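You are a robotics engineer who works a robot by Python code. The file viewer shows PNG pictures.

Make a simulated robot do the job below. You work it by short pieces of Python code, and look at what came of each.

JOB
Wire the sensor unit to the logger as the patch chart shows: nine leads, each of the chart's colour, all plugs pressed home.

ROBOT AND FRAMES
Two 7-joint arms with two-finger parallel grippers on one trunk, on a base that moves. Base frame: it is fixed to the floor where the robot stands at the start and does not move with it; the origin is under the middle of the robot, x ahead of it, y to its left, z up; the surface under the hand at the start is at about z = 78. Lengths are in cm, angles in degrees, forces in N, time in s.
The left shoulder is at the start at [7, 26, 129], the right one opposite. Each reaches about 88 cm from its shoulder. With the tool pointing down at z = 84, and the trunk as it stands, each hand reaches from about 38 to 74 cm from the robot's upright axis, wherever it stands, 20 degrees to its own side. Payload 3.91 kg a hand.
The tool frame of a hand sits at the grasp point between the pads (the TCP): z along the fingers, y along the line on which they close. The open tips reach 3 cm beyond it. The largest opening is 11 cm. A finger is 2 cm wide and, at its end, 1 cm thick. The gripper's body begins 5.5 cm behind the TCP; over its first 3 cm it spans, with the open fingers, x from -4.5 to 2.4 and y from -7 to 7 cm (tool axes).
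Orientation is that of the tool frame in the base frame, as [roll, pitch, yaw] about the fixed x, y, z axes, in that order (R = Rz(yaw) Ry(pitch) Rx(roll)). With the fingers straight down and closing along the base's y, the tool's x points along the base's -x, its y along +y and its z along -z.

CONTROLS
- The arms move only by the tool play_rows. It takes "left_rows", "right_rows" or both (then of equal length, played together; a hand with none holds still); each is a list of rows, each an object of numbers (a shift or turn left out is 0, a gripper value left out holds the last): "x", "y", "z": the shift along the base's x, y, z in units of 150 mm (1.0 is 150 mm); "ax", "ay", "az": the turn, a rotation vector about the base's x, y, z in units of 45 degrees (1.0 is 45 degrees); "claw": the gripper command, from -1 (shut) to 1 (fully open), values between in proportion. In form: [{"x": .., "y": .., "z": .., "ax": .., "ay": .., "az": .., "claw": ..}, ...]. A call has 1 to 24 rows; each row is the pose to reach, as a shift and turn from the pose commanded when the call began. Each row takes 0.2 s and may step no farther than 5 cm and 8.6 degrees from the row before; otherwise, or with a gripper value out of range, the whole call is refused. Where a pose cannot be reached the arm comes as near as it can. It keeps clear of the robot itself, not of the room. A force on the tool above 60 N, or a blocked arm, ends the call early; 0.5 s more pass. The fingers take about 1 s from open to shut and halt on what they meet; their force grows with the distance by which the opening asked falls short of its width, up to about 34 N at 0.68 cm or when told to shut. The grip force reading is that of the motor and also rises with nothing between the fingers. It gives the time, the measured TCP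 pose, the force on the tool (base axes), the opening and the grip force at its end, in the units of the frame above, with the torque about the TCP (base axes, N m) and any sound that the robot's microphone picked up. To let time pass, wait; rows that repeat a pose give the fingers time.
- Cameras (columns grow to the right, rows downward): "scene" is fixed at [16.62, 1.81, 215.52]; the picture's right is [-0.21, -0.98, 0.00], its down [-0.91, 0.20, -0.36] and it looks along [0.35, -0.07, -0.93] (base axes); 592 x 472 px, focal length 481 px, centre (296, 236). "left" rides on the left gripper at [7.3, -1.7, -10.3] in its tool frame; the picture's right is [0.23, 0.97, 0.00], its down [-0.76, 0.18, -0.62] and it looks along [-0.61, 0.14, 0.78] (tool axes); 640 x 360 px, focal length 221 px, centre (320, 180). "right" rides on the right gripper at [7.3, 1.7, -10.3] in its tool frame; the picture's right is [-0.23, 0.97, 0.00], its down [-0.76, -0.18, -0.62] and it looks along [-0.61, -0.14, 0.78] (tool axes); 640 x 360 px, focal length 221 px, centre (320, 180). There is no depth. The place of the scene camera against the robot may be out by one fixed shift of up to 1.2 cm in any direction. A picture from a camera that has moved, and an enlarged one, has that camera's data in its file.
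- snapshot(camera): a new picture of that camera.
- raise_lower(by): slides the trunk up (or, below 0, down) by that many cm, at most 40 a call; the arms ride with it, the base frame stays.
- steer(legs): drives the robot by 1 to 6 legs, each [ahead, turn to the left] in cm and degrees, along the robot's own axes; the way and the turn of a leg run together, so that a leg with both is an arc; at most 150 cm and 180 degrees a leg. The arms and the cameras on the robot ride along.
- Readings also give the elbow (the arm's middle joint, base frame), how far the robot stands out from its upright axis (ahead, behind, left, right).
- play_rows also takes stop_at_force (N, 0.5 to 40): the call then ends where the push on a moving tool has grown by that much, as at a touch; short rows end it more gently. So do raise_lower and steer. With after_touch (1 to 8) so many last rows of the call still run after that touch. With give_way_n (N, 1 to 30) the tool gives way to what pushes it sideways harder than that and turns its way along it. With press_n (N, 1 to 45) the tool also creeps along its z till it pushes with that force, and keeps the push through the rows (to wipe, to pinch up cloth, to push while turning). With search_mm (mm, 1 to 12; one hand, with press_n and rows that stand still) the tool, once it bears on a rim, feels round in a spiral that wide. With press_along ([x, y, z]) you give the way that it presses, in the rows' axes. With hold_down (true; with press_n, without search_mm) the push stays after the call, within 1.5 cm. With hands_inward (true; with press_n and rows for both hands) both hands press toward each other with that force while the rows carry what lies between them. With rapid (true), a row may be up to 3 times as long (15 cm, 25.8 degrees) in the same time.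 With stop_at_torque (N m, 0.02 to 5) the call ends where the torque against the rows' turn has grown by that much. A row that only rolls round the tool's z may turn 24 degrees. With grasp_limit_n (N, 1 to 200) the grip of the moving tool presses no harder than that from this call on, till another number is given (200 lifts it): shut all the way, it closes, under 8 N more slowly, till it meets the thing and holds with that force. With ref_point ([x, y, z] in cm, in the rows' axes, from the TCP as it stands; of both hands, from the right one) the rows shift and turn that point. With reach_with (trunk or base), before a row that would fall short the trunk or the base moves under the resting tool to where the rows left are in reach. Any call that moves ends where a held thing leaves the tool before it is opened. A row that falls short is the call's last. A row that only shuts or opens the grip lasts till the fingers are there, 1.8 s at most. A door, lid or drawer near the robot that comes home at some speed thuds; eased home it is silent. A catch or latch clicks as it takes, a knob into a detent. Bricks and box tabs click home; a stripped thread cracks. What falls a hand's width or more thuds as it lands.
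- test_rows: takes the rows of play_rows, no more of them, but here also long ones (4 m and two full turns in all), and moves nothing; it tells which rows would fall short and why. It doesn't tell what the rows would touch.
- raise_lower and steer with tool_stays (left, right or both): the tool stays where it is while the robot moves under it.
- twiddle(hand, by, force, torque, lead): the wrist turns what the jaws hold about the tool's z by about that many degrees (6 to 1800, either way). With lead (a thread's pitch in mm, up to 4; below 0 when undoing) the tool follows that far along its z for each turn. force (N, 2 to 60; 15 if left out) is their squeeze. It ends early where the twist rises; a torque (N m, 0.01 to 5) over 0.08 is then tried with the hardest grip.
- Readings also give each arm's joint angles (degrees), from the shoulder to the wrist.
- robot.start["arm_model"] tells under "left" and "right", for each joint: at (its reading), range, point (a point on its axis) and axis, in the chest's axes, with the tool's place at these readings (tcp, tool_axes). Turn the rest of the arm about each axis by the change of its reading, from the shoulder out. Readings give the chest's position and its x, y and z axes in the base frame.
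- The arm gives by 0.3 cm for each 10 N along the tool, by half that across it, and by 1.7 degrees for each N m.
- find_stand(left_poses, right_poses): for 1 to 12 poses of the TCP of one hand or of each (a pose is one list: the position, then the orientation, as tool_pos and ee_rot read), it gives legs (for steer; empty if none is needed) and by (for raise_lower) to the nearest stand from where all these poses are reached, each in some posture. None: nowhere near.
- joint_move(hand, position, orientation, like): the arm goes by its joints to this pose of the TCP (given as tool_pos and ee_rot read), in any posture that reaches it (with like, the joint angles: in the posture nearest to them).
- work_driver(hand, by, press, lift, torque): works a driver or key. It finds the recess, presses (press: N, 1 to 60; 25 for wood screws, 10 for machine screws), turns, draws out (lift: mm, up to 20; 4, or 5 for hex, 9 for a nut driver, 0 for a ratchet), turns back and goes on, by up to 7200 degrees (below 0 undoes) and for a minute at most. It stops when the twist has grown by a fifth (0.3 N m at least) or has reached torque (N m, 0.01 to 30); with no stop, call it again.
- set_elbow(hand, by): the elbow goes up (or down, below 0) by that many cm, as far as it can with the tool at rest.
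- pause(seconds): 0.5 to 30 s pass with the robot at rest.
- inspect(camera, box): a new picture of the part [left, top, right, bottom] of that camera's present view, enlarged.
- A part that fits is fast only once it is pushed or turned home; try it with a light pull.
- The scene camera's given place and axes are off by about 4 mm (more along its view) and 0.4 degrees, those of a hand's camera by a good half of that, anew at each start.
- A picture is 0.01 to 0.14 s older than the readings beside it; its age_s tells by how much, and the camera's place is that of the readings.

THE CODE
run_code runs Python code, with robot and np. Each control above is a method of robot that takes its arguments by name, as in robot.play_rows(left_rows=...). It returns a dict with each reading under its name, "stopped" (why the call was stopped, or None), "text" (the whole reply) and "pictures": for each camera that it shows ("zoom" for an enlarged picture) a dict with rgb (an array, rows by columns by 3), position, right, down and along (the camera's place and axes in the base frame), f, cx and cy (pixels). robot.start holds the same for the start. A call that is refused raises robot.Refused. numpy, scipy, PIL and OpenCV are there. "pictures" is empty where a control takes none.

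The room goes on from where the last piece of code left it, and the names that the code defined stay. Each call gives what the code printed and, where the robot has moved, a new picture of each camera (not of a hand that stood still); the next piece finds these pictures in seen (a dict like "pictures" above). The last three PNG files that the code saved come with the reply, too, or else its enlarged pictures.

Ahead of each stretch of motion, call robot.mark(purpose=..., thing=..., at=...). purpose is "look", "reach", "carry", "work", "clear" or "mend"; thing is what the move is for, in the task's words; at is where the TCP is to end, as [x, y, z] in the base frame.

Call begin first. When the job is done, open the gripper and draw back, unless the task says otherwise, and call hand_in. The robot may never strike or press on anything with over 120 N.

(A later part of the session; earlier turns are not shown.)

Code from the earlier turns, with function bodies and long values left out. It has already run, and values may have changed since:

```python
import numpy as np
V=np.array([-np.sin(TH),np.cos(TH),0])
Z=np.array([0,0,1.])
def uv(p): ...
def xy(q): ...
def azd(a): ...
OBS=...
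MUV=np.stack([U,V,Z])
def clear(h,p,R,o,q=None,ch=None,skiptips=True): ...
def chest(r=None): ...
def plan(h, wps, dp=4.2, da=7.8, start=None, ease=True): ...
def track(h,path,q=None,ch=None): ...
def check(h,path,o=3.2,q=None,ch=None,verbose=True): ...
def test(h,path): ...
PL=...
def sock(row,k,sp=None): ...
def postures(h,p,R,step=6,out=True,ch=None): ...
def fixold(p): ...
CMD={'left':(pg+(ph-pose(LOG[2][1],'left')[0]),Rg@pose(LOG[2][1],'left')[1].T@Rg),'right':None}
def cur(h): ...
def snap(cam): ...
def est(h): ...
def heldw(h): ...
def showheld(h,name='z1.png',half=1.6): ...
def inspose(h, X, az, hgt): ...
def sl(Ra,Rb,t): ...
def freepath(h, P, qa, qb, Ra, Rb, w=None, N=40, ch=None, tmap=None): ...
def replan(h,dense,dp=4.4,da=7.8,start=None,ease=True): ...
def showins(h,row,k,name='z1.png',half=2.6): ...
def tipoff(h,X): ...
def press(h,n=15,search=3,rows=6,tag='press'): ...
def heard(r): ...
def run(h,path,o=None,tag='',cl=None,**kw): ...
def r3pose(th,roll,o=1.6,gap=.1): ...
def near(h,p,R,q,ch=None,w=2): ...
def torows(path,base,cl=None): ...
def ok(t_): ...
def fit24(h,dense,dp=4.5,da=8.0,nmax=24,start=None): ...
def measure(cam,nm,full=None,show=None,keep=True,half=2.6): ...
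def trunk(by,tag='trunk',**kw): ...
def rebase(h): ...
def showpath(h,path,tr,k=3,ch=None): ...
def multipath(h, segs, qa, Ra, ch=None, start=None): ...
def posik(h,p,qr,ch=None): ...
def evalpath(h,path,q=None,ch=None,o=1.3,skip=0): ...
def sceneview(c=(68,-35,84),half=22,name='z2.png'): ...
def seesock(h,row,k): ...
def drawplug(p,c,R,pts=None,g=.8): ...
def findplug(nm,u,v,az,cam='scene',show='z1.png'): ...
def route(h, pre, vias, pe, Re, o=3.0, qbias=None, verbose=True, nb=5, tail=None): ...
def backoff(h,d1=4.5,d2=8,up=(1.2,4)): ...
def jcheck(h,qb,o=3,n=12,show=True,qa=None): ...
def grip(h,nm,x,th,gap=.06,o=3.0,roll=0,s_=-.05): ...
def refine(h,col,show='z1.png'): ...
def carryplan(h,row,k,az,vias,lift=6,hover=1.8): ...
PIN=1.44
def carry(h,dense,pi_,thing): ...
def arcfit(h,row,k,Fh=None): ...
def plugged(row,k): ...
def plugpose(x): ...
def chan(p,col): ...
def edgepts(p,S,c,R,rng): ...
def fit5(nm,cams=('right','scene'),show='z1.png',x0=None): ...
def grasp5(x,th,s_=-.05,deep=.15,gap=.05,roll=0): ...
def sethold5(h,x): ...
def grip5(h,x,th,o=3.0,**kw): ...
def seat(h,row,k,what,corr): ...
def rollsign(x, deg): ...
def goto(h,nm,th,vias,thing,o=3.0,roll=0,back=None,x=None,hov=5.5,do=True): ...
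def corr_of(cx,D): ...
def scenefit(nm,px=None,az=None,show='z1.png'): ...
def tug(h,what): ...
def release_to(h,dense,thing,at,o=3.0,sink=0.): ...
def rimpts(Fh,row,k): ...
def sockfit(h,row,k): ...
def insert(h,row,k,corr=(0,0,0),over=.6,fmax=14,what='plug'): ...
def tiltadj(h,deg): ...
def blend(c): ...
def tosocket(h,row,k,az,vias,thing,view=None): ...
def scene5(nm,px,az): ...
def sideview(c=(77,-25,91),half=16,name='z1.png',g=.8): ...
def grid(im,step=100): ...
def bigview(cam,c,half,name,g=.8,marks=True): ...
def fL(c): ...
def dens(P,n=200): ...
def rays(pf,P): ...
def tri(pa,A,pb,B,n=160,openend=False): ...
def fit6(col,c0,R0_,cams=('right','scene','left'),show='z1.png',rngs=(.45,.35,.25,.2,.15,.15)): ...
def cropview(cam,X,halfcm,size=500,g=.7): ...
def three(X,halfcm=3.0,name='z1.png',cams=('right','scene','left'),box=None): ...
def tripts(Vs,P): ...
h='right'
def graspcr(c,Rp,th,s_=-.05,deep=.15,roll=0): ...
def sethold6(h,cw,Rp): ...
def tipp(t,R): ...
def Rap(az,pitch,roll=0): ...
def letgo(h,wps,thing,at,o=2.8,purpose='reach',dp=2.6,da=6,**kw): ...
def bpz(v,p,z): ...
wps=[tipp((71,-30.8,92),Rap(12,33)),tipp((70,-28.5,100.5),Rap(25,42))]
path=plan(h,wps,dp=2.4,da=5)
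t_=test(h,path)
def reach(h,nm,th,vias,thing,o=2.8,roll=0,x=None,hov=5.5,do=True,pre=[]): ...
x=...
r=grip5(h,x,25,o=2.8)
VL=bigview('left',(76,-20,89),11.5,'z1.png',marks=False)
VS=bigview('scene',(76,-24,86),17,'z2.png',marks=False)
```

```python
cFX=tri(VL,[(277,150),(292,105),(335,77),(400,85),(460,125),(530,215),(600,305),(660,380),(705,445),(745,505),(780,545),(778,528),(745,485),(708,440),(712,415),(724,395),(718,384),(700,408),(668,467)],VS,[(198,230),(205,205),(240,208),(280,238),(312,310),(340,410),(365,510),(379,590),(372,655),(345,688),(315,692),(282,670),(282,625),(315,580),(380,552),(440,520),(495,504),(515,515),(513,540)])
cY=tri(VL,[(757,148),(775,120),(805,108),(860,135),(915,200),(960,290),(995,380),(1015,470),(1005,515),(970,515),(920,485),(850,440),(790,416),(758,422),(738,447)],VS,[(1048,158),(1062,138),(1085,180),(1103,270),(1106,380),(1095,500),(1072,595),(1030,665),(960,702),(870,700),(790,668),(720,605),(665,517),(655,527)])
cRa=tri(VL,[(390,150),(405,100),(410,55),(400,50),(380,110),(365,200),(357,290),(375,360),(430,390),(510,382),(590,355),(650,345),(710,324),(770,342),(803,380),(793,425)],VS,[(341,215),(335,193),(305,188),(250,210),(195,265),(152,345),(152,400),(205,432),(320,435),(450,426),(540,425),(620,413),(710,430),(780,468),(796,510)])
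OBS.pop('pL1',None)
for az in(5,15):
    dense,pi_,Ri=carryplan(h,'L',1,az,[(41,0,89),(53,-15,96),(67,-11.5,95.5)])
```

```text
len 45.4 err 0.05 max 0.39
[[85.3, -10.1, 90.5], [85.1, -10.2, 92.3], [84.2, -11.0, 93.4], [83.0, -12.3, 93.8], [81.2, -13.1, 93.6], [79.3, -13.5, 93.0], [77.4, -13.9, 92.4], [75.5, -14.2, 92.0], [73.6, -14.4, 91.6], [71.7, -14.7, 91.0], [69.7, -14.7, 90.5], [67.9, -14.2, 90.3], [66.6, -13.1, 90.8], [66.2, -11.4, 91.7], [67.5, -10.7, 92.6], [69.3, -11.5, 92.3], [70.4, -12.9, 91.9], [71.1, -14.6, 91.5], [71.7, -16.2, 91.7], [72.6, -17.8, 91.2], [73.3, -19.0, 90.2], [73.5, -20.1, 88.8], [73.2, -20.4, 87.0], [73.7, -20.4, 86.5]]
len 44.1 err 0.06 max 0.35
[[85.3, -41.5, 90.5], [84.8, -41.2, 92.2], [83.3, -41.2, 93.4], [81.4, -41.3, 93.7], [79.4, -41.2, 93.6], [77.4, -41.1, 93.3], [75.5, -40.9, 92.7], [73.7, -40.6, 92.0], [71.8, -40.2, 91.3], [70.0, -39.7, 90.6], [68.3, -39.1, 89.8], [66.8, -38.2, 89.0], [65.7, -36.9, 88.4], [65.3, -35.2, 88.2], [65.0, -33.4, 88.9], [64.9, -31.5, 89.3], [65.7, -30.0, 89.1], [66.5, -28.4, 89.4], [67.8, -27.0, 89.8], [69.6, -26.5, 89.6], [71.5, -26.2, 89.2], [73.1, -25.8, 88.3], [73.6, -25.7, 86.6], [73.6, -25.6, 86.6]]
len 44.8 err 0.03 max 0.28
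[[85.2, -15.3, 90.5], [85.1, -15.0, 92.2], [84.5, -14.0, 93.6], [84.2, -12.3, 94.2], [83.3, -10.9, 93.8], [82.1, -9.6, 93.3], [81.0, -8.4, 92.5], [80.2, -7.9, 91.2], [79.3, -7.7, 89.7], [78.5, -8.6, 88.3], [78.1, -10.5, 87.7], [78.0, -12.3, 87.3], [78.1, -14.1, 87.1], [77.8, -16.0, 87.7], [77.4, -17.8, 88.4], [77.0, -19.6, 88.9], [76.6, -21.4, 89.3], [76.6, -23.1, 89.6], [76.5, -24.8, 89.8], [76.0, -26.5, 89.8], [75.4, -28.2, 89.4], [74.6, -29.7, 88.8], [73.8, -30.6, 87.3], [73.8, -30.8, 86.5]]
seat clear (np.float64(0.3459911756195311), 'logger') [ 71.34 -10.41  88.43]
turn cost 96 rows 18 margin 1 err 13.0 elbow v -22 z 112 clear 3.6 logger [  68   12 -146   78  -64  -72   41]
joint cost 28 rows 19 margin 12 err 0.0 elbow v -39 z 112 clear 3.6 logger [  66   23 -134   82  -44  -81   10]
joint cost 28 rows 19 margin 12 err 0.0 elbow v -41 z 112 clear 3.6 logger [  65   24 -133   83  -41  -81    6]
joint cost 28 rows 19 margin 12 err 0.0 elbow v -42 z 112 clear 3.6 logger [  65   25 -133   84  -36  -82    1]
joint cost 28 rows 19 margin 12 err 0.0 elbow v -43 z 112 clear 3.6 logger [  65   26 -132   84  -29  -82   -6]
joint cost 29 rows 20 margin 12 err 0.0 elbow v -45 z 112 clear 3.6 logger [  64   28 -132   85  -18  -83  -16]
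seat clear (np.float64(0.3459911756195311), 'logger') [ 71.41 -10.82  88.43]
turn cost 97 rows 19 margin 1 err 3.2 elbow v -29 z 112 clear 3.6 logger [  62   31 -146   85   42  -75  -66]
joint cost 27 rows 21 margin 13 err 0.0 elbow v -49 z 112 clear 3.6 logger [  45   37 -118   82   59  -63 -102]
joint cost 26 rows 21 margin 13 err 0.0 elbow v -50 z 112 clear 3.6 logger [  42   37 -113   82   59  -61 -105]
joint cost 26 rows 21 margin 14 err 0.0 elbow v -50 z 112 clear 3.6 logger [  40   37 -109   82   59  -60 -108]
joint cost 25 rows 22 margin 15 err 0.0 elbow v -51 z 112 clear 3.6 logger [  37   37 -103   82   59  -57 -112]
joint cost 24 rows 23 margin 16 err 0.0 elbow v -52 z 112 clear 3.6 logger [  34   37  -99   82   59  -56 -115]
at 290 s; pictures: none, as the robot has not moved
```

```python
def lowplan(h,row,k,az,vias,pre,hover=1.6):
    p0,R0_=cur(h);pi_,Ri=inspose(h,sock(row,k),az,PIN+hover);pp=pi_+xy(pre)
    print('seat clear',clear(h,*inspose(h,sock(row,k),az,0),1.3),uv(pi_))
    tail=[(pp+(pi_-pp)*t,Ri) for t in np.linspace(0,1,9)[1:]]
    dense=route(h,[(p0+Z*2.5,R0_)],[xy(v) for v in vias],pp,Ri,o=1.3,tail=tail);return dense,pi_,Ri
def listpath(h,path):
    for (p,R),t in zip(path,track(h,path)): print(uv(p+R[:,2]*3).round(1),'z',(R[:,2]@MUV.T).round(1),'x',(R[:,0]@MUV.T).round(1),'cam',uv(p+R@[8,1.8,-11]).round(0),np.round(t[0]).astype(int),'%.1f %s'%clear(h,p,R,1.3,t[0],chest()))
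for az in(5,15):
    dense,pi_,Ri=lowplan(h,'L',1,az,[(41,1,89),(50,-10,94),(57,-11,92)],(-8,.8,.8))
    path,kw=fit24(h,dense);print(len(path),kw);listpath(h,path)
```

```text
seat clear (np.float64(0.3459911756195311), 'logger') [ 71.34 -10.41  88.23]
turn cost 98 rows 20 margin 1 err 11.2 elbow v -21 z 112 clear 3.4 logger [  68   12 -146   78  -63  -72   40]
joint cost 43 rows 21 margin 5 err 0.0 elbow v -36 z 112 clear 3.4 logger [  67   15 -142   79  -61  -74   34]
joint cost 36 rows 21 margin 9 err 0.0 elbow v -36 z 112 clear 3.4 logger [  67   18 -138   80  -56  -77   25]
joint cost 31 rows 21 margin 12 err 0.0 elbow v -37 z 112 clear 3.4 logger [  66   21 -135   81  -48  -79   16]
joint cost 28 rows 21 margin 13 err 0.0 elbow v -37 z 112 clear 3.4 logger [  65   23 -134   83  -41  -81    7]
21 {}
[37.7 13.  81. ] z [-0.   0.4 -0.9] x [ 0.  -0.9 -0.4] cam [36. -0. 90.] [ 42  12 -89  86 -38 -45  77] 5.6 table
[38.1 11.2 82. ] z [ 0.   0.4 -0.9] x [ 0.1 -0.9 -0.4] cam [37. -2. 91.] [ 44  15 -92  92 -37 -48  73] 6.4 table
[38.6  9.3 83. ] z [ 0.   0.4 -0.9] x [ 0.3 -0.9 -0.4] cam [38. -4. 92.] [ 45  18 -96  97 -35 -50  67] 7.2 table
[39.3  7.3 84. ] z [ 0.1  0.5 -0.9] x [ 0.4 -0.8 -0.4] cam [40. -6. 93.] [ 47  21 -99 103 -33 -53  62] 8.0 table
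[40.2  5.2 85.1] z [ 0.1  0.5 -0.9] x [ 0.5 -0.8 -0.4] cam [41. -8. 94.] [  49   24 -103  107  -30  -56   55] 8.9 table
[41.2  3.  86.1] z [ 0.2  0.5 -0.9] x [ 0.6 -0.7 -0.3] cam [ 42. -10.  95.] [  51   27 -106  112  -27  -60   49] 9.8 table
[42.4  0.7 87.2] z [ 0.2  0.5 -0.9] x [ 0.7 -0.7 -0.2] cam [ 44. -12.  97.] [  53   29 -110  116  -25  -64   42] 10.3 rod
[44.  -1.9 88.5] z [ 0.3  0.5 -0.9] x [ 0.8 -0.6 -0.1] cam [ 45. -15.  99.] [  56   32 -115  121  -22  -68   35] 9.0 rod
[46.  -4.5 89.8] z [ 0.3  0.4 -0.8] x [ 0.8 -0.6  0. ] cam [ 47. -17. 101.] [  59   34 -118  124  -21  -73   31] 8.1 rod
[48.1 -6.7 90.8] z [ 0.4  0.4 -0.8] x [ 0.8 -0.6  0.1] cam [ 48. -18. 102.] [  59   37 -117  126  -28  -77   29] 8.0 rod
[50.2 -8.3 91.5] z [ 0.5  0.4 -0.8] x [ 0.8 -0.5  0.3] cam [ 50. -19. 104.] [  52   41 -106  127  -32  -82   18] 8.2 rod
[52.2 -9.3 91.6] z [ 0.5  0.3 -0.8] x [ 0.8 -0.5  0.4] cam [ 51. -19. 105.] [  49   42 -103  126  -33  -86   11] 7.9 rod
[54.5 -9.9 91.3] z [ 0.6  0.3 -0.7] x [ 0.8 -0.4  0.5] cam [ 52. -18. 105.] [  49   42 -103  123  -34  -89    6] 7.6 rod
[ 56.8 -10.4  90.7] z [ 0.7  0.2 -0.7] x [ 0.7 -0.3  0.6] cam [ 53. -18. 105.] [  50   40 -104  119  -36  -92    4] 7.5 rod
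[ 59.1 -10.5  90.1] z [ 0.7  0.2 -0.6] x [ 0.7 -0.3  0.7] cam [ 54. -17. 104.] [  50   38 -105  114  -38  -94    1] 7.5 rod
[ 61.2 -10.4  89.5] z [ 0.8  0.1 -0.6] x [ 0.6 -0.2  0.8] cam [ 55. -16. 104.] [  51   36 -107  109  -40  -96   -1] 7.9 rod
[ 63.3 -10.1  88.8] z [ 0.8  0.1 -0.5] x [ 0.5 -0.1  0.8] cam [ 56. -14. 103.] [  52   33 -109  103  -42  -98   -2] 6.1 rod
[65.3 -9.6 88. ] z [ 0.9  0.1 -0.5] x [0.5 0.  0.9] cam [ 57. -13. 101.] [  53   29 -113   95  -44  -98   -3] 4.2 rod
[68.9 -9.7 87.5] z [ 0.9  0.1 -0.4] x [0.4 0.  0.9] cam [ 60. -12. 101.] [  58   27 -120   89  -45  -92    1] 3.9 logger
[ 72.5 -10.   87.1] z [ 0.9  0.1 -0.4] x [0.4 0.  0.9] cam [ 64. -13. 100.] [  63   24 -130   85  -43  -84    6] 3.5 logger
[ 74.  -10.2  86.9] z [ 0.9  0.1 -0.4] x [0.4 0.  0.9] cam [ 65. -13. 100.] [  65   23 -134   83  -41  -81    7] 3.4 logger
seat clear (np.float64(0.3459911756195311), 'logger') [ 71.41 -10.82  88.23]
turn cost 99 rows 21 margin 1 err 14.3 elbow v -29 z 112 clear 3.4 logger [  62   30 -146   85   42  -75  -65]
joint cost 99 rows 21 margin 1 err 0.8 elbow v -30 z 112 clear 3.4 logger [  62   30 -146   85   42  -75  -65]
joint cost 99 rows 21 margin 1 err 0.8 elbow v -31 z 112 clear 3.4 logger [  62   30 -146   85   42  -75  -65]
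21 {}
[37.7 13.  81. ] z [-0.   0.4 -0.9] x [ 0.  -0.9 -0.4] cam [36. -0. 90.] [ 42  12 -89  86 -38 -45  77] 5.6 table
[38.2 10.7 82.1] z [ 0.   0.4 -0.9] x [ 0.1 -0.9 -0.4] cam [37. -2. 92.] [ 44  13 -89  91 -47 -50  79] 6.6 table
[38.9  8.5 83.1] z [ 0.1  0.3 -0.9] x [ 0.2 -0.9 -0.3] cam [38. -4. 94.] [ 45  13 -90  94 -57 -54  83] 7.6 table
[39.7  6.2 84. ] z [ 0.1  0.3 -1. ] x [ 0.3 -0.9 -0.2] cam [38. -5. 95.] [ 47  13 -90  97 -68 -57  88] 8.5 table
[40.6  4.1 85. ] z [ 0.2  0.2 -1. ] x [ 0.4 -0.9 -0.1] cam [39. -7. 97.] [ 48  12 -91  99 -79 -59  94] 9.4 table
[41.6  2.  85.9] z [ 0.3  0.2 -0.9] x [ 0.5 -0.9 -0. ] cam [40. -8. 98.] [  57    8 -105  103  -83  -54  106] 10.1 strip
[42.7 -0.  86.9] z [ 0.3  0.1 -0.9] x [ 0.6 -0.8  0.1] cam [ 41. -10. 100.] [  66    3 -119  107  -82  -50  115] 10.0 strip
[44.  -2.2 88. ] z [ 0.4  0.1 -0.9] x [ 0.6 -0.8  0.2] cam [ 42. -11. 101.] [  71   -2 -129  111  -83  -47  122] 9.0 rod
[45.5 -4.3 89.1] z [ 0.5  0.1 -0.9] x [ 0.7 -0.7  0.3] cam [ 43. -13. 103.] [  75   -8 -139  114  -83  -45  127] 8.2 rod
[47.2 -6.3 90.2] z [ 0.5  0.1 -0.8] x [ 0.7 -0.6  0.4] cam [ 44. -14. 104.] [  78  -12 -146  117  -83  -44  130] 8.0 rod
[49. -8. 91.] z [ 0.6  0.1 -0.8] x [ 0.7 -0.5  0.5] cam [ 46. -15. 105.] [  79   -9 -146  118  -83  -44  122] 8.0 rod
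[50.8 -9.2 91.6] z [ 0.6  0.1 -0.8] x [ 0.7 -0.5  0.6] cam [ 47. -16. 106.] [  80   -6 -146  119  -83  -45  113] 8.0 rod
[ 52.7 -10.   91.8] z [ 0.7  0.1 -0.7] x [ 0.7 -0.4  0.6] cam [ 48. -16. 106.] [  79   -2 -146  117  -83  -48  104] 8.0 rod
[ 55.1 -10.4  91.5] z [ 0.8  0.1 -0.7] x [ 0.7 -0.3  0.7] cam [ 50. -16. 106.] [  78    3 -146  114  -83  -55   93] 7.8 rod
[ 57.6 -10.7  90.9] z [ 0.8  0.1 -0.6] x [ 0.6 -0.2  0.8] cam [ 51. -15. 105.] [  75    7 -146  110  -83  -64   82] 7.7 rod
[ 60.  -10.5  90.2] z [ 0.8  0.2 -0.5] x [ 0.6 -0.1  0.8] cam [ 53. -15. 104.] [  74    8 -146  107  -83  -64   73] 7.7 rod
[ 62.2 -10.1  89.5] z [ 0.9  0.2 -0.5] x [0.5 0.  0.9] cam [ 54. -14. 103.] [  74   -3 -146  101  -83  -64   84] 6.9 rod
[64.8 -9.6 88.4] z [ 0.9  0.2 -0.4] x [0.4 0.1 0.9] cam [ 56. -14. 102.] [  53   25 -115   93  -83 -101   31] 5.3 logger
[68.9 -9.6 87.5] z [ 0.9  0.2 -0.4] x [0.4 0.1 0.9] cam [ 61. -14. 101.] [  65   12 -145   87  -75  -83   49] 3.9 logger
[ 72.5 -10.   87.1] z [ 0.9  0.2 -0.4] x [0.4 0.1 0.9] cam [ 64. -14. 100.] [  69   21 -146   88  -31  -82    4] 3.5 logger
[ 74.  -10.1  86.9] z [ 0.9  0.2 -0.4] x [0.4 0.1 0.9] cam [ 66. -14. 100.] [  62   30 -146   85   42  -75  -65] 3.4 logger
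at 290 s; pictures: none, as the robot has not moved
```

```python
dense,pi_,Ri=lowplan(h,'L',1,5,[(41,1,89),(50,-10,94),(57,-11,92)],(-8,.8,.8))
r=carry(h,dense,pi_,'red plug to logger socket 1')
refine(h,'R',show='z3.png');cr=blend(sockfit(h,'L',1));print(cr);showins(h,'L',1,'z3.png')
VL=bigview('left',(72,-15,91),12,'z1.png',marks=False);VS=bigview('scene',(62,-18,84),24,'z2.png',marks=False)
```

```text
seat clear (np.float64(0.3459911756195311), 'logger') [ 71.34 -10.41  88.23]
turn cost 98 rows 20 margin 1 err 11.2 elbow v -21 z 112 clear 3.4 logger [  68   12 -146   78  -63  -72   40]
joint cost 43 rows 21 margin 5 err 0.0 elbow v -36 z 112 clear 3.4 logger [  67   15 -142   79  -61  -74   34]
joint cost 36 rows 21 margin 9 err 0.0 elbow v -36 z 112 clear 3.4 logger [  67   18 -138   80  -56  -77   25]
joint cost 31 rows 21 margin 12 err 0.0 elbow v -37 z 112 clear 3.4 logger [  66   21 -135   81  -48  -79   16]
joint cost 28 rows 21 margin 13 err 0.0 elbow v -37 z 112 clear 3.4 logger [  65   23 -134   83  -41  -81    7]
rows 21 clear 3.4 logger @20 ikerr 0.01 margins [105  35  13  17  39  17  95] qend [  65   23 -134   83  -41  -81    7] elbow end [ 60. -24. 123.] min v -37.0 min z 112.0
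test: every row is in reach
carry right t 294.6 uv [ 71.52 -10.44  88.35] F [-0.1, -0.1, 0.2] open 1.3 grip 34.3 q [  66   24 -134   83  -40  -80    6] elb [ 61. -24. 123.] chestz 139.72
edges [(1, -0.35, np.float64(0.06)), (1, -0.25, np.float64(0.06)), (1, 0.25, np.float64(0.05)), (1, 0.35, np.float64(0.06)), (-1, -0.42, np.float64(-0.03)), (-1, 0.42, np.float64(0.06))]
shift along 0.00 up 0.03 (size 0.02) c [-0.13  0.    2.68]
  socket L1 seen - model [ 0.01  0.14 -0.07  1.1 ] from [(1, 27), (2, 28), (3, 28)]
[-0.02  0.08  0.  ]
tip - socket [ 0.03 -0.07  1.62] axis [-0.01 -0.   -1.  ]
at 295 s; pictures: scene, right, z3.png, z1.png, z2.png
```

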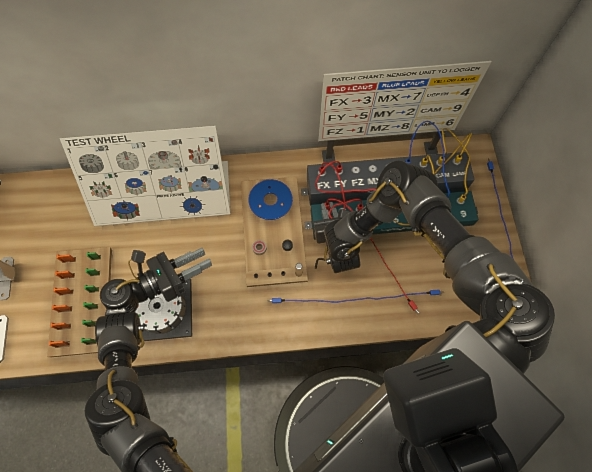

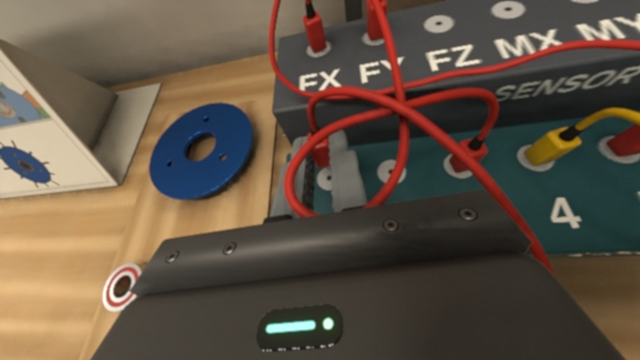

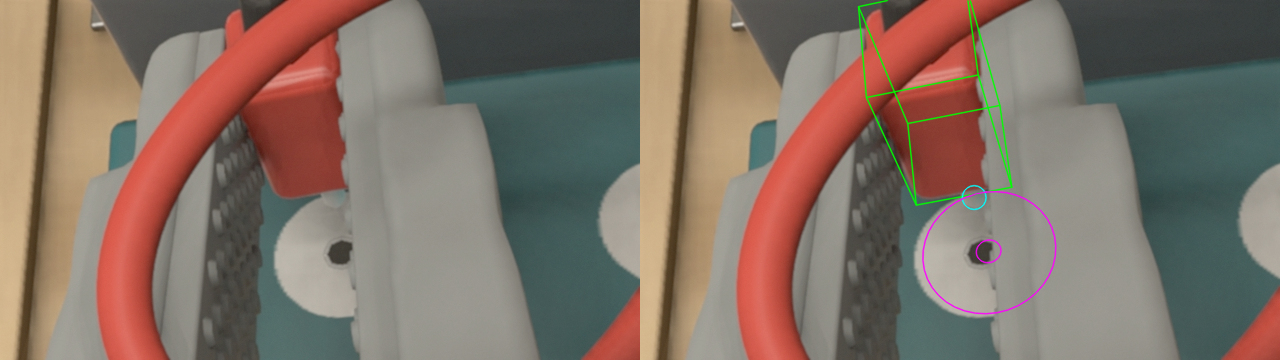

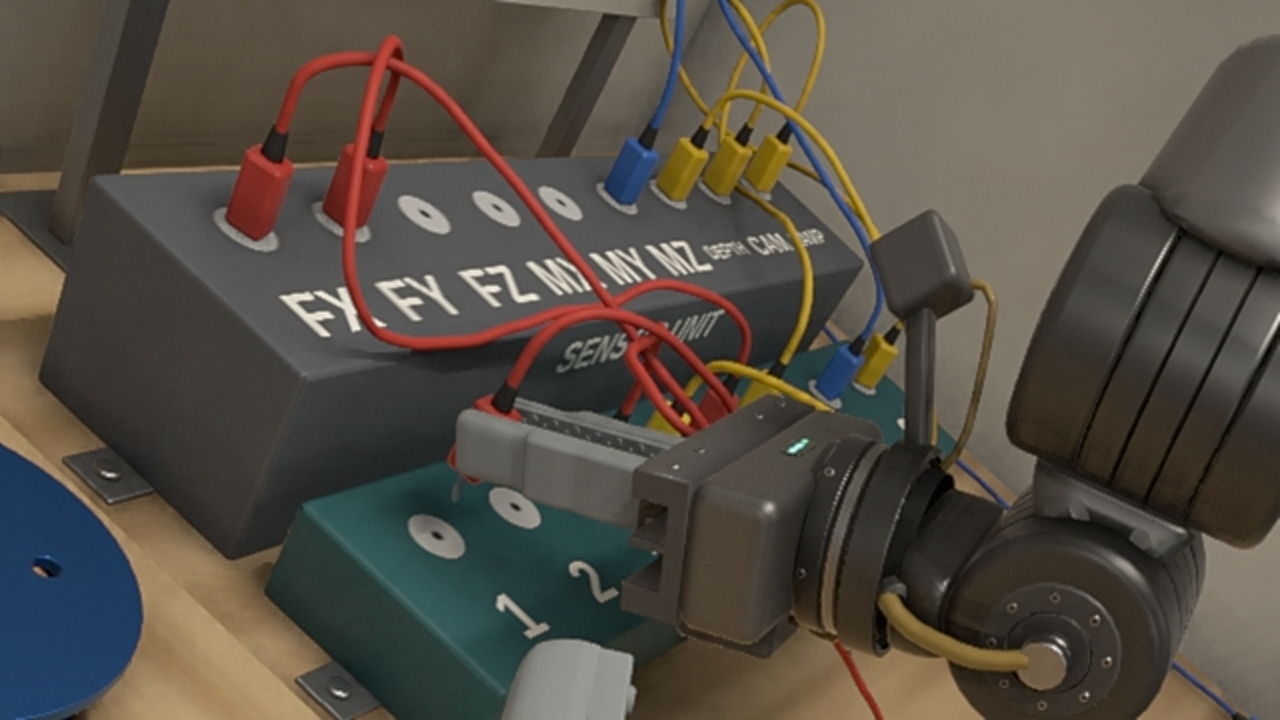

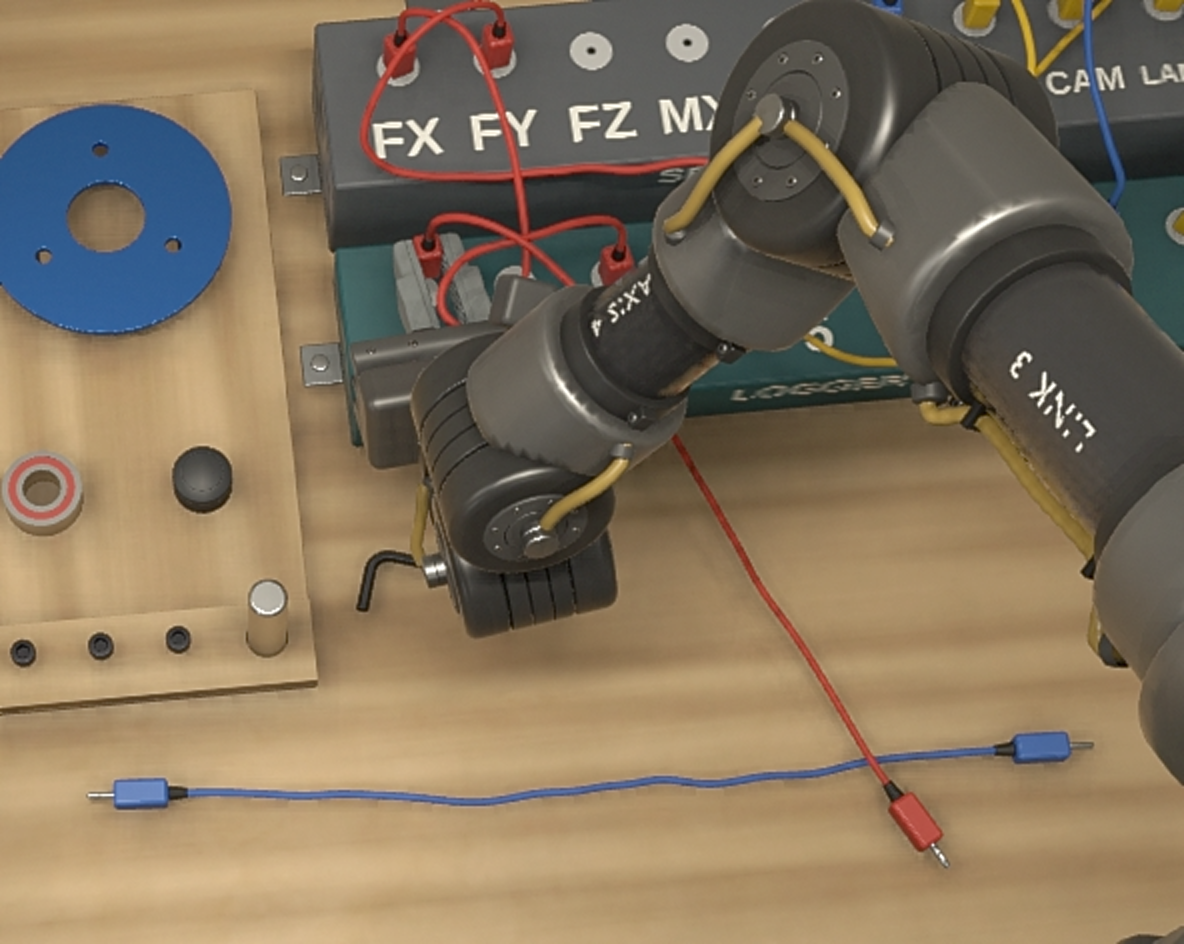

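```python
okk=seat(h,'L',1,'red plug',cr+[0,.02,0]);print(okk)
VL=bigview('left',(70,-14,89),11,'z1.png',marks=False)
Fs=snap('scene');x=scene5('R1r',(412,305),-150);print(x)
```

```text
insert right t 297.7 uv [ 71.26 -10.29  85.37] F [-0.5, -0.1, 1.2] open 1.3 grip 34.0 q [  63   20 -138   76  -36  -78    6] elb [ 59. -22. 121.] chestz 140.01
  STOPPED: stopped in row 12 (right hand): the force on the tool changed by as much as was asked; the commanded pose now lies on the row's line, as far along as the tool got
   ['heard: snap']
  off target by [-0.01 -0.05  0.8 ] 0.2
   []
tip [-0.05 -0.06 -1.3 ] torque [-0.01, -0.04, 0.0]
tug right t 298.5 uv [ 71.33 -10.22  85.31] F [-1.9, -0.3, -6.2] open 1.3 grip 33.8 q [  63   20 -137   77  -36  -77    6] elb [ 59. -22. 122.] chestz 139.82
  rose by 0.08 asked 0.26
True
plug scene [  43.85  -32.2  -152.88] med res 0.013
R1r u v az pitch roll [  43.83  -32.19 -153.16   -0.88   -1.7 ] z 0.69 scene off [-0. -0.] res [np.float64(0.001)] [45]
[  43.83  -32.19 -153.16    0.      0.  ]
at 299 s; pictures: scene, right, z1.png
```

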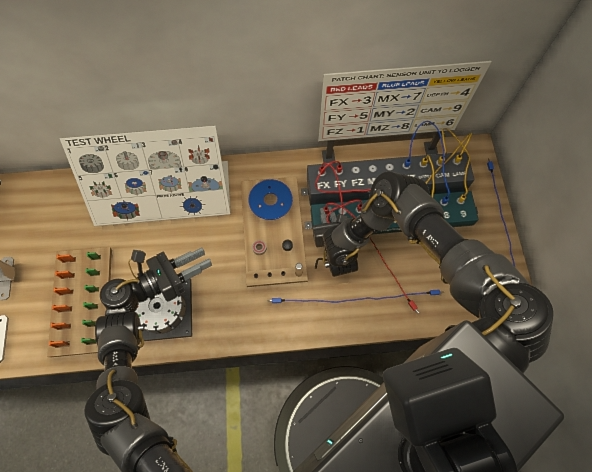

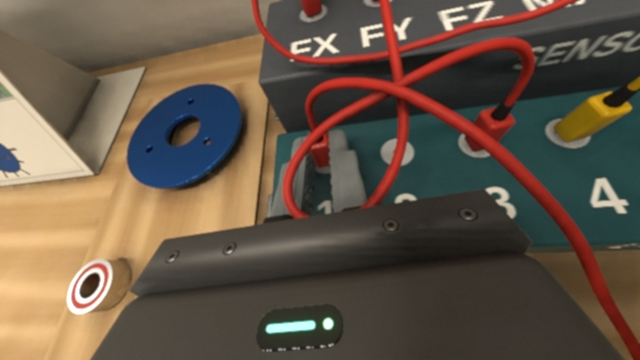

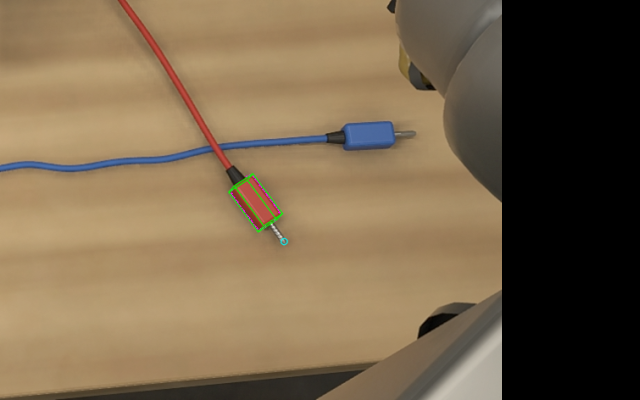

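```python
VL=bigview('left',(70,-14,89),11,'z2.png',marks=False)
pe,Re=est(h);zb=-Re[:,2];pg,Rg=grasp5(x,30)
r=letgo(h,[(pe-azd(5)*5+Z*.8,Re)],'red lead, free plug',pg,o=2.6,dp=1.8);plugged('L',1)
VL=bigview('left',(68,-14,89),11,'z1.png',marks=False)
```

```text
rows 4 clear 0.9 logger @0 ikerr 0.01 margins [108  45  14  59  41  27 166] qend [  58   24 -126   85  -43  -88    5] elbow end [ 59. -25. 120.] min v -25.0 min z 120.0
test: every row is in reach
letgo right t 300.4 uv [ 66.59 -10.79  86.14] F [0.2, -0.2, -0.4] open 2.59 grip 0.1 q [  59   24 -127   85  -42  -87    4] elb [ 59. -25. 120.] chestz 139.83
at 300 s; pictures: scene, right, z2.png, z1.png
```

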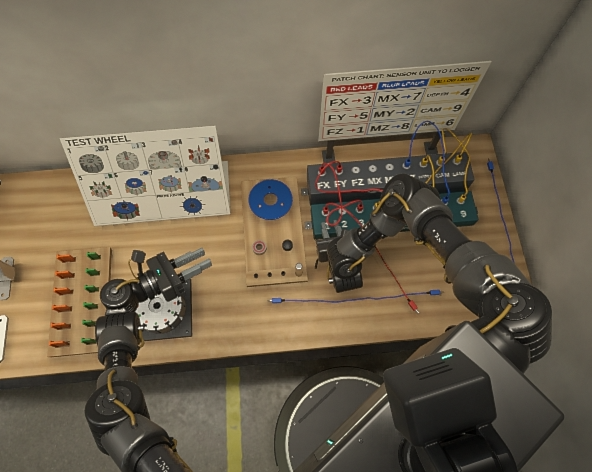

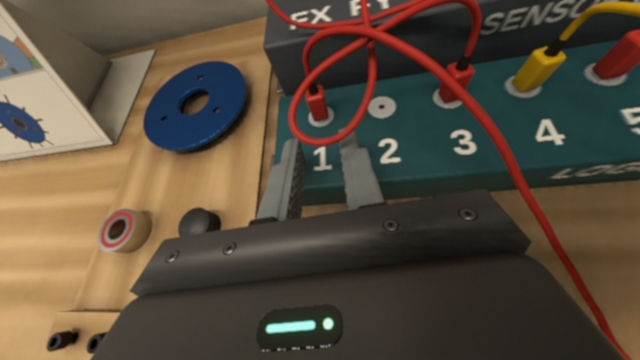

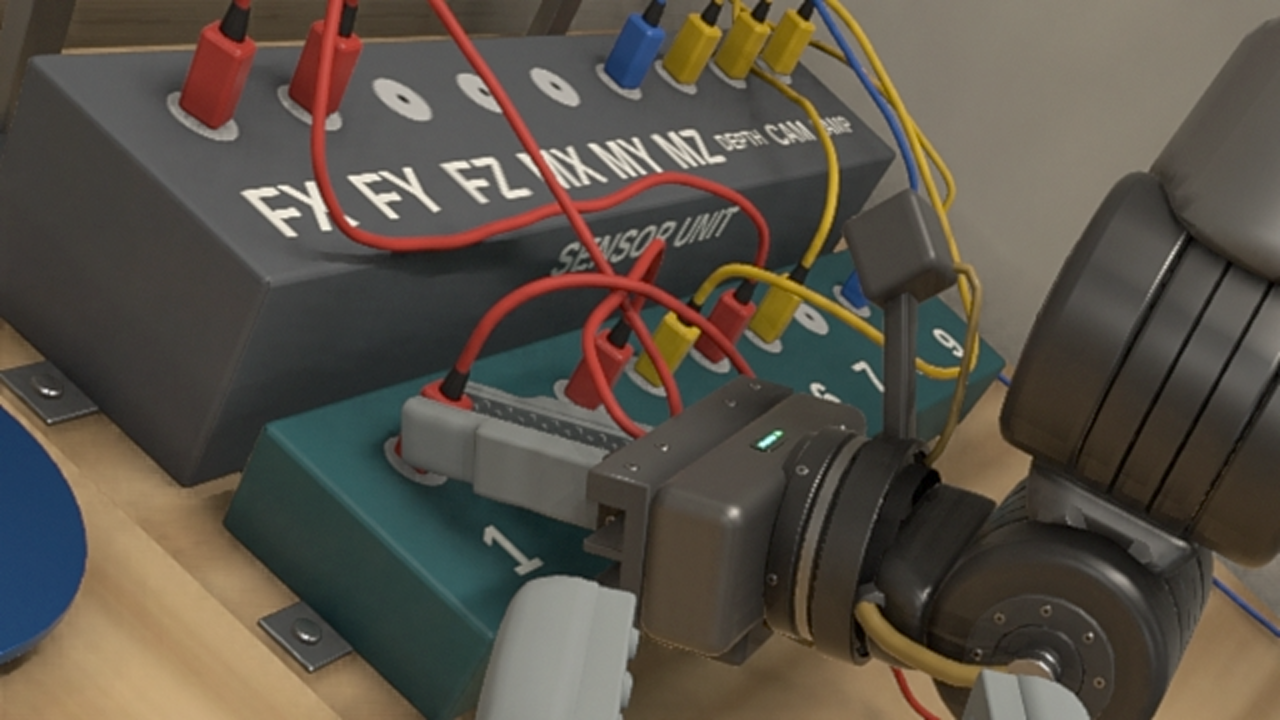

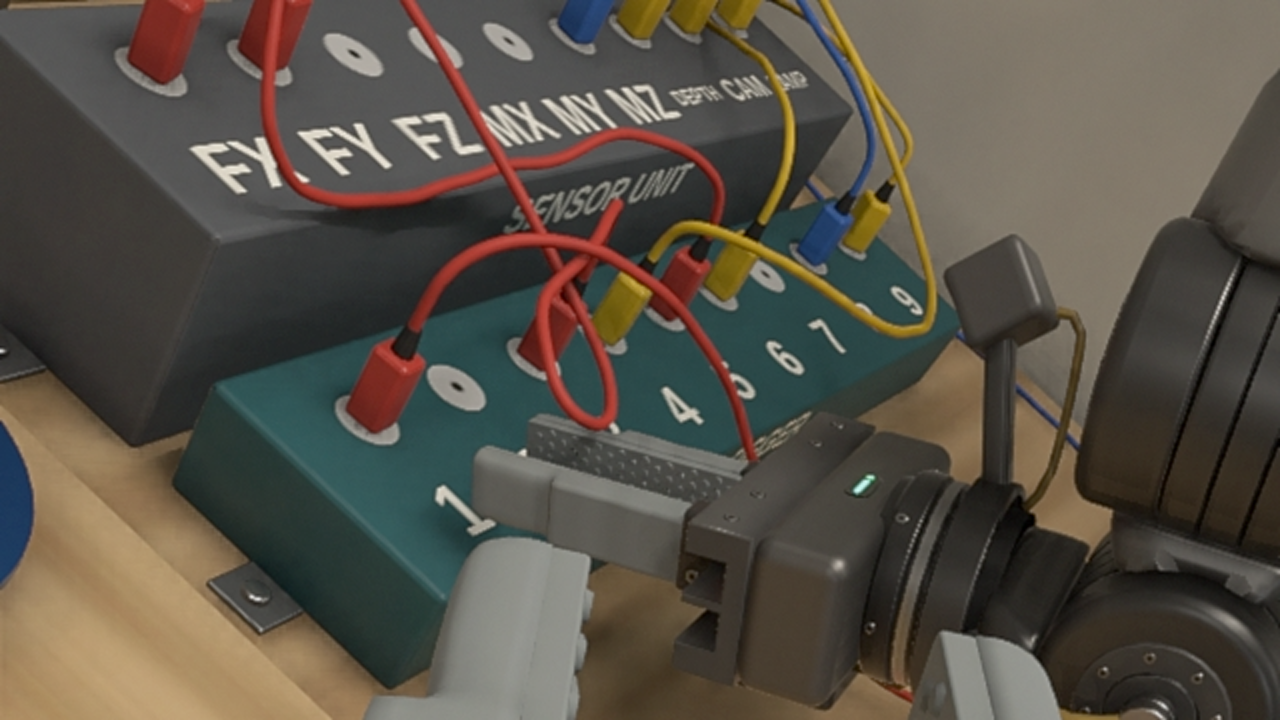

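```python
pe,Re=est(h);CMD[h]=(pe,cur(h)[1]);Re=cur(h)[1]
pre=[(pe-azd(5)*4.5+Z*1.0-V*.3,Re),(pe-azd(5)*7+Z*6-V*1.5,Re)]
pg,Rg=grasp5(x,30);print([(np.round(q[0]).astype(int).tolist(),np.round(q[1]).tolist(),round(q[2])) for q in postures(h,pg,Rg,10,out=False)[:8]])
dense=route(h,pre,[xy(v) for v in[(53,-21,97)]],pg+Z*5.5,Rg,o=2.8);path,kw=fit24(h,dense);print(kw);listpath(h,path);t_=test(h,path+[(pg,Rg)])
```

```text
[([61, 44, -131, 96, -46, 0, -32], [61.0, -37.0, 124.0], 16), ([40, 50, -93, 93, -68, -10, -42], [57.0, -43.0, 119.0], 16), ([57, -13, 122, 94, 62, -7, 18], [48.0, -9.0, 118.0], 10), ([67, -3, 145, 97, 39, 2, 8], [54.0, -11.0, 123.0], 2)]
turn cost 94 rows 16 margin 1 err 9.2 elbow v -51 z 110 clear 8.5 table [   5   48  -78  125   83 -114 -171]
joint cost 32 rows 17 margin 7 err 0.0 elbow v -48 z 117 clear 8.5 table [  55   54 -109  105  -64   -6  -32]
{}
[ 66.9 -10.9  85.3] z [ 0.9  0.1 -0.4] x [0.4 0.  0.9] cam [ 58. -13.  99.] [  56   26 -122   89  -44  -93    3] 1.8 logger
[ 63.8 -11.7  87.5] z [ 0.9  0.1 -0.4] x [0.4 0.  0.9] cam [ 55. -14. 101.] [  50   31 -112   97  -46 -102   -3] 5.2 logger
[ 62.1 -12.8  91. ] z [ 0.9  0.1 -0.5] x [0.5 0.  0.9] cam [ 53. -15. 104.] [  47   36 -104  108  -46 -108  -10] 8.6 rod
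[ 60.7 -14.   92.1] z [ 0.8  0.1 -0.5] x [0.5 0.1 0.8] cam [ 54. -17. 106.] [  49   41 -104  116  -48 -103  -11] 10.8 logger
[ 59.4 -15.2  93.1] z [ 0.7  0.2 -0.6] x [0.6 0.1 0.8] cam [ 54. -19. 108.] [  50   46 -104  123  -50  -97  -12] 12.3 logger
[ 57.9 -16.5  93.7] z [ 0.7  0.2 -0.7] x [0.7 0.2 0.7] cam [ 55. -20. 109.] [  52   50 -104  129  -52  -89  -13] 13.8 logger
[ 56.4 -18.   94.2] z [ 0.6  0.2 -0.8] x [0.8 0.2 0.6] cam [ 55. -21. 110.] [  54   54 -103  133  -53  -80  -16] 15.1 logger
[ 54.9 -19.5  94.4] z [ 0.4  0.2 -0.9] x [0.8 0.3 0.5] cam [ 56. -22. 110.] [  57   57 -104  135  -56  -71  -15] 16.0 logger
[ 53.4 -21.1  94.2] z [ 0.3  0.2 -0.9] x [0.8 0.4 0.4] cam [ 56. -23. 110.] [  59   60 -104  136  -57  -62  -17] 16.8 logger
[ 52.  -22.6  93.7] z [ 0.2  0.2 -1. ] x [0.9 0.4 0.3] cam [ 57. -23. 109.] [  60   62 -104  136  -58  -52  -19] 17.4 logger
[ 50.6 -24.2  93. ] z [ 0.1  0.1 -1. ] x [0.9 0.5 0.1] cam [ 57. -24. 108.] [  62   63 -104  134  -60  -44  -21] 17.8 wall
[ 49.3 -25.6  92. ] z [-0.   0.1 -1. ] x [0.9 0.5 0. ] cam [ 57. -24. 106.] [  62   63 -105  131  -62  -35  -22] 17.1 table
[ 48.1 -27.1  90.8] z [-0.1 -0.  -1. ] x [ 0.9  0.5 -0.1] cam [ 58. -25. 104.] [  62   61 -106  127  -63  -28  -24] 15.8 table
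[ 46.8 -28.6  89.3] z [-0.2 -0.1 -1. ] x [ 0.8  0.5 -0.2] cam [ 58. -25. 101.] [  61   60 -107  122  -65  -21  -26] 14.1 table
[ 45.5 -30.1  87.4] z [-0.3 -0.2 -0.9] x [ 0.8  0.5 -0.4] cam [ 57. -26.  97.] [  59   57 -108  116  -65  -14  -28] 12.0 table
[ 44.4 -31.5  85.3] z [-0.4 -0.2 -0.9] x [ 0.8  0.4 -0.5] cam [ 57. -27.  94.] [  57   55 -109  109  -65   -8  -31] 9.7 table
[ 43.9 -32.2  84.2] z [-0.4 -0.2 -0.9] x [ 0.8  0.4 -0.5] cam [ 57. -27.  92.] [  55   54 -109  105  -64   -6  -32] 8.5 table
test: right hand would fall short: row 3 (row 3: the arm would meet the robot's body; short by 1.0 cm and 0.0 degrees; another posture of the arm reaches the last pose; with reach_with the robot looks for a place from which the rows are in reach)
at 300 s; pictures: scene
```

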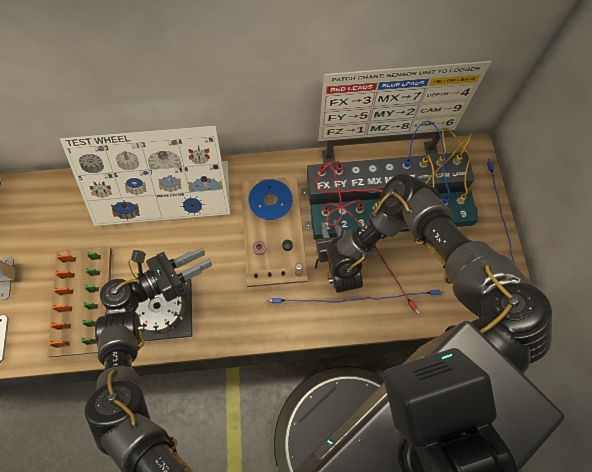

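```python
pre=[tipp((65,-11,85.6),Rap(6,30)),tipp((62.5,-12.3,90.5),Rap(10,40))]
r=reach(h,'R1r',30,[(53,-21,97)],'red lead, free plug',x=x,pre=pre)
if r:
    x=fit5('R1r',x0=x);VL=bigview('left',(74,-20,90),13,'z2.png',marks=False)
```

```text
grasp clear (np.float64(2.998245270634257), 'table')
turn cost 93 rows 15 margin 1 err 9.2 elbow v -51 z 103 clear 8.5 table [   5   48  -78  125   83 -114 -171]
joint cost 27 rows 15 margin 9 err 0.0 elbow v -48 z 119 clear 8.5 table [  54   54 -107  105  -66   -7  -32]
rows 15 clear 1.8 logger @0 ikerr 0.01 margins [109  49  25   9  18  22 140] qend [  54   54 -107  105  -66   -7  -32] elbow end [ 60. -44. 124.] min v -48.0 min z 119.0
test: every row is in reach
{}
reach right t 303.9 uv [ 45.19 -31.4   86.75] F [-0.3, -0.4, 0.5] open 2.77 grip 0.1 q [  52   54 -104  105  -68   -7  -33] elb [ 59. -43. 124.] chestz 139.84
R1r u v az pitch roll [  43.88  -32.33 -153.27   -0.     -1.63] z 0.67 scene off [-0.05  0.12] res [np.float64(0.012), np.float64(0.012)] [44, 29]
at 304 s; pictures: scene, right, z1.png, z2.png
```

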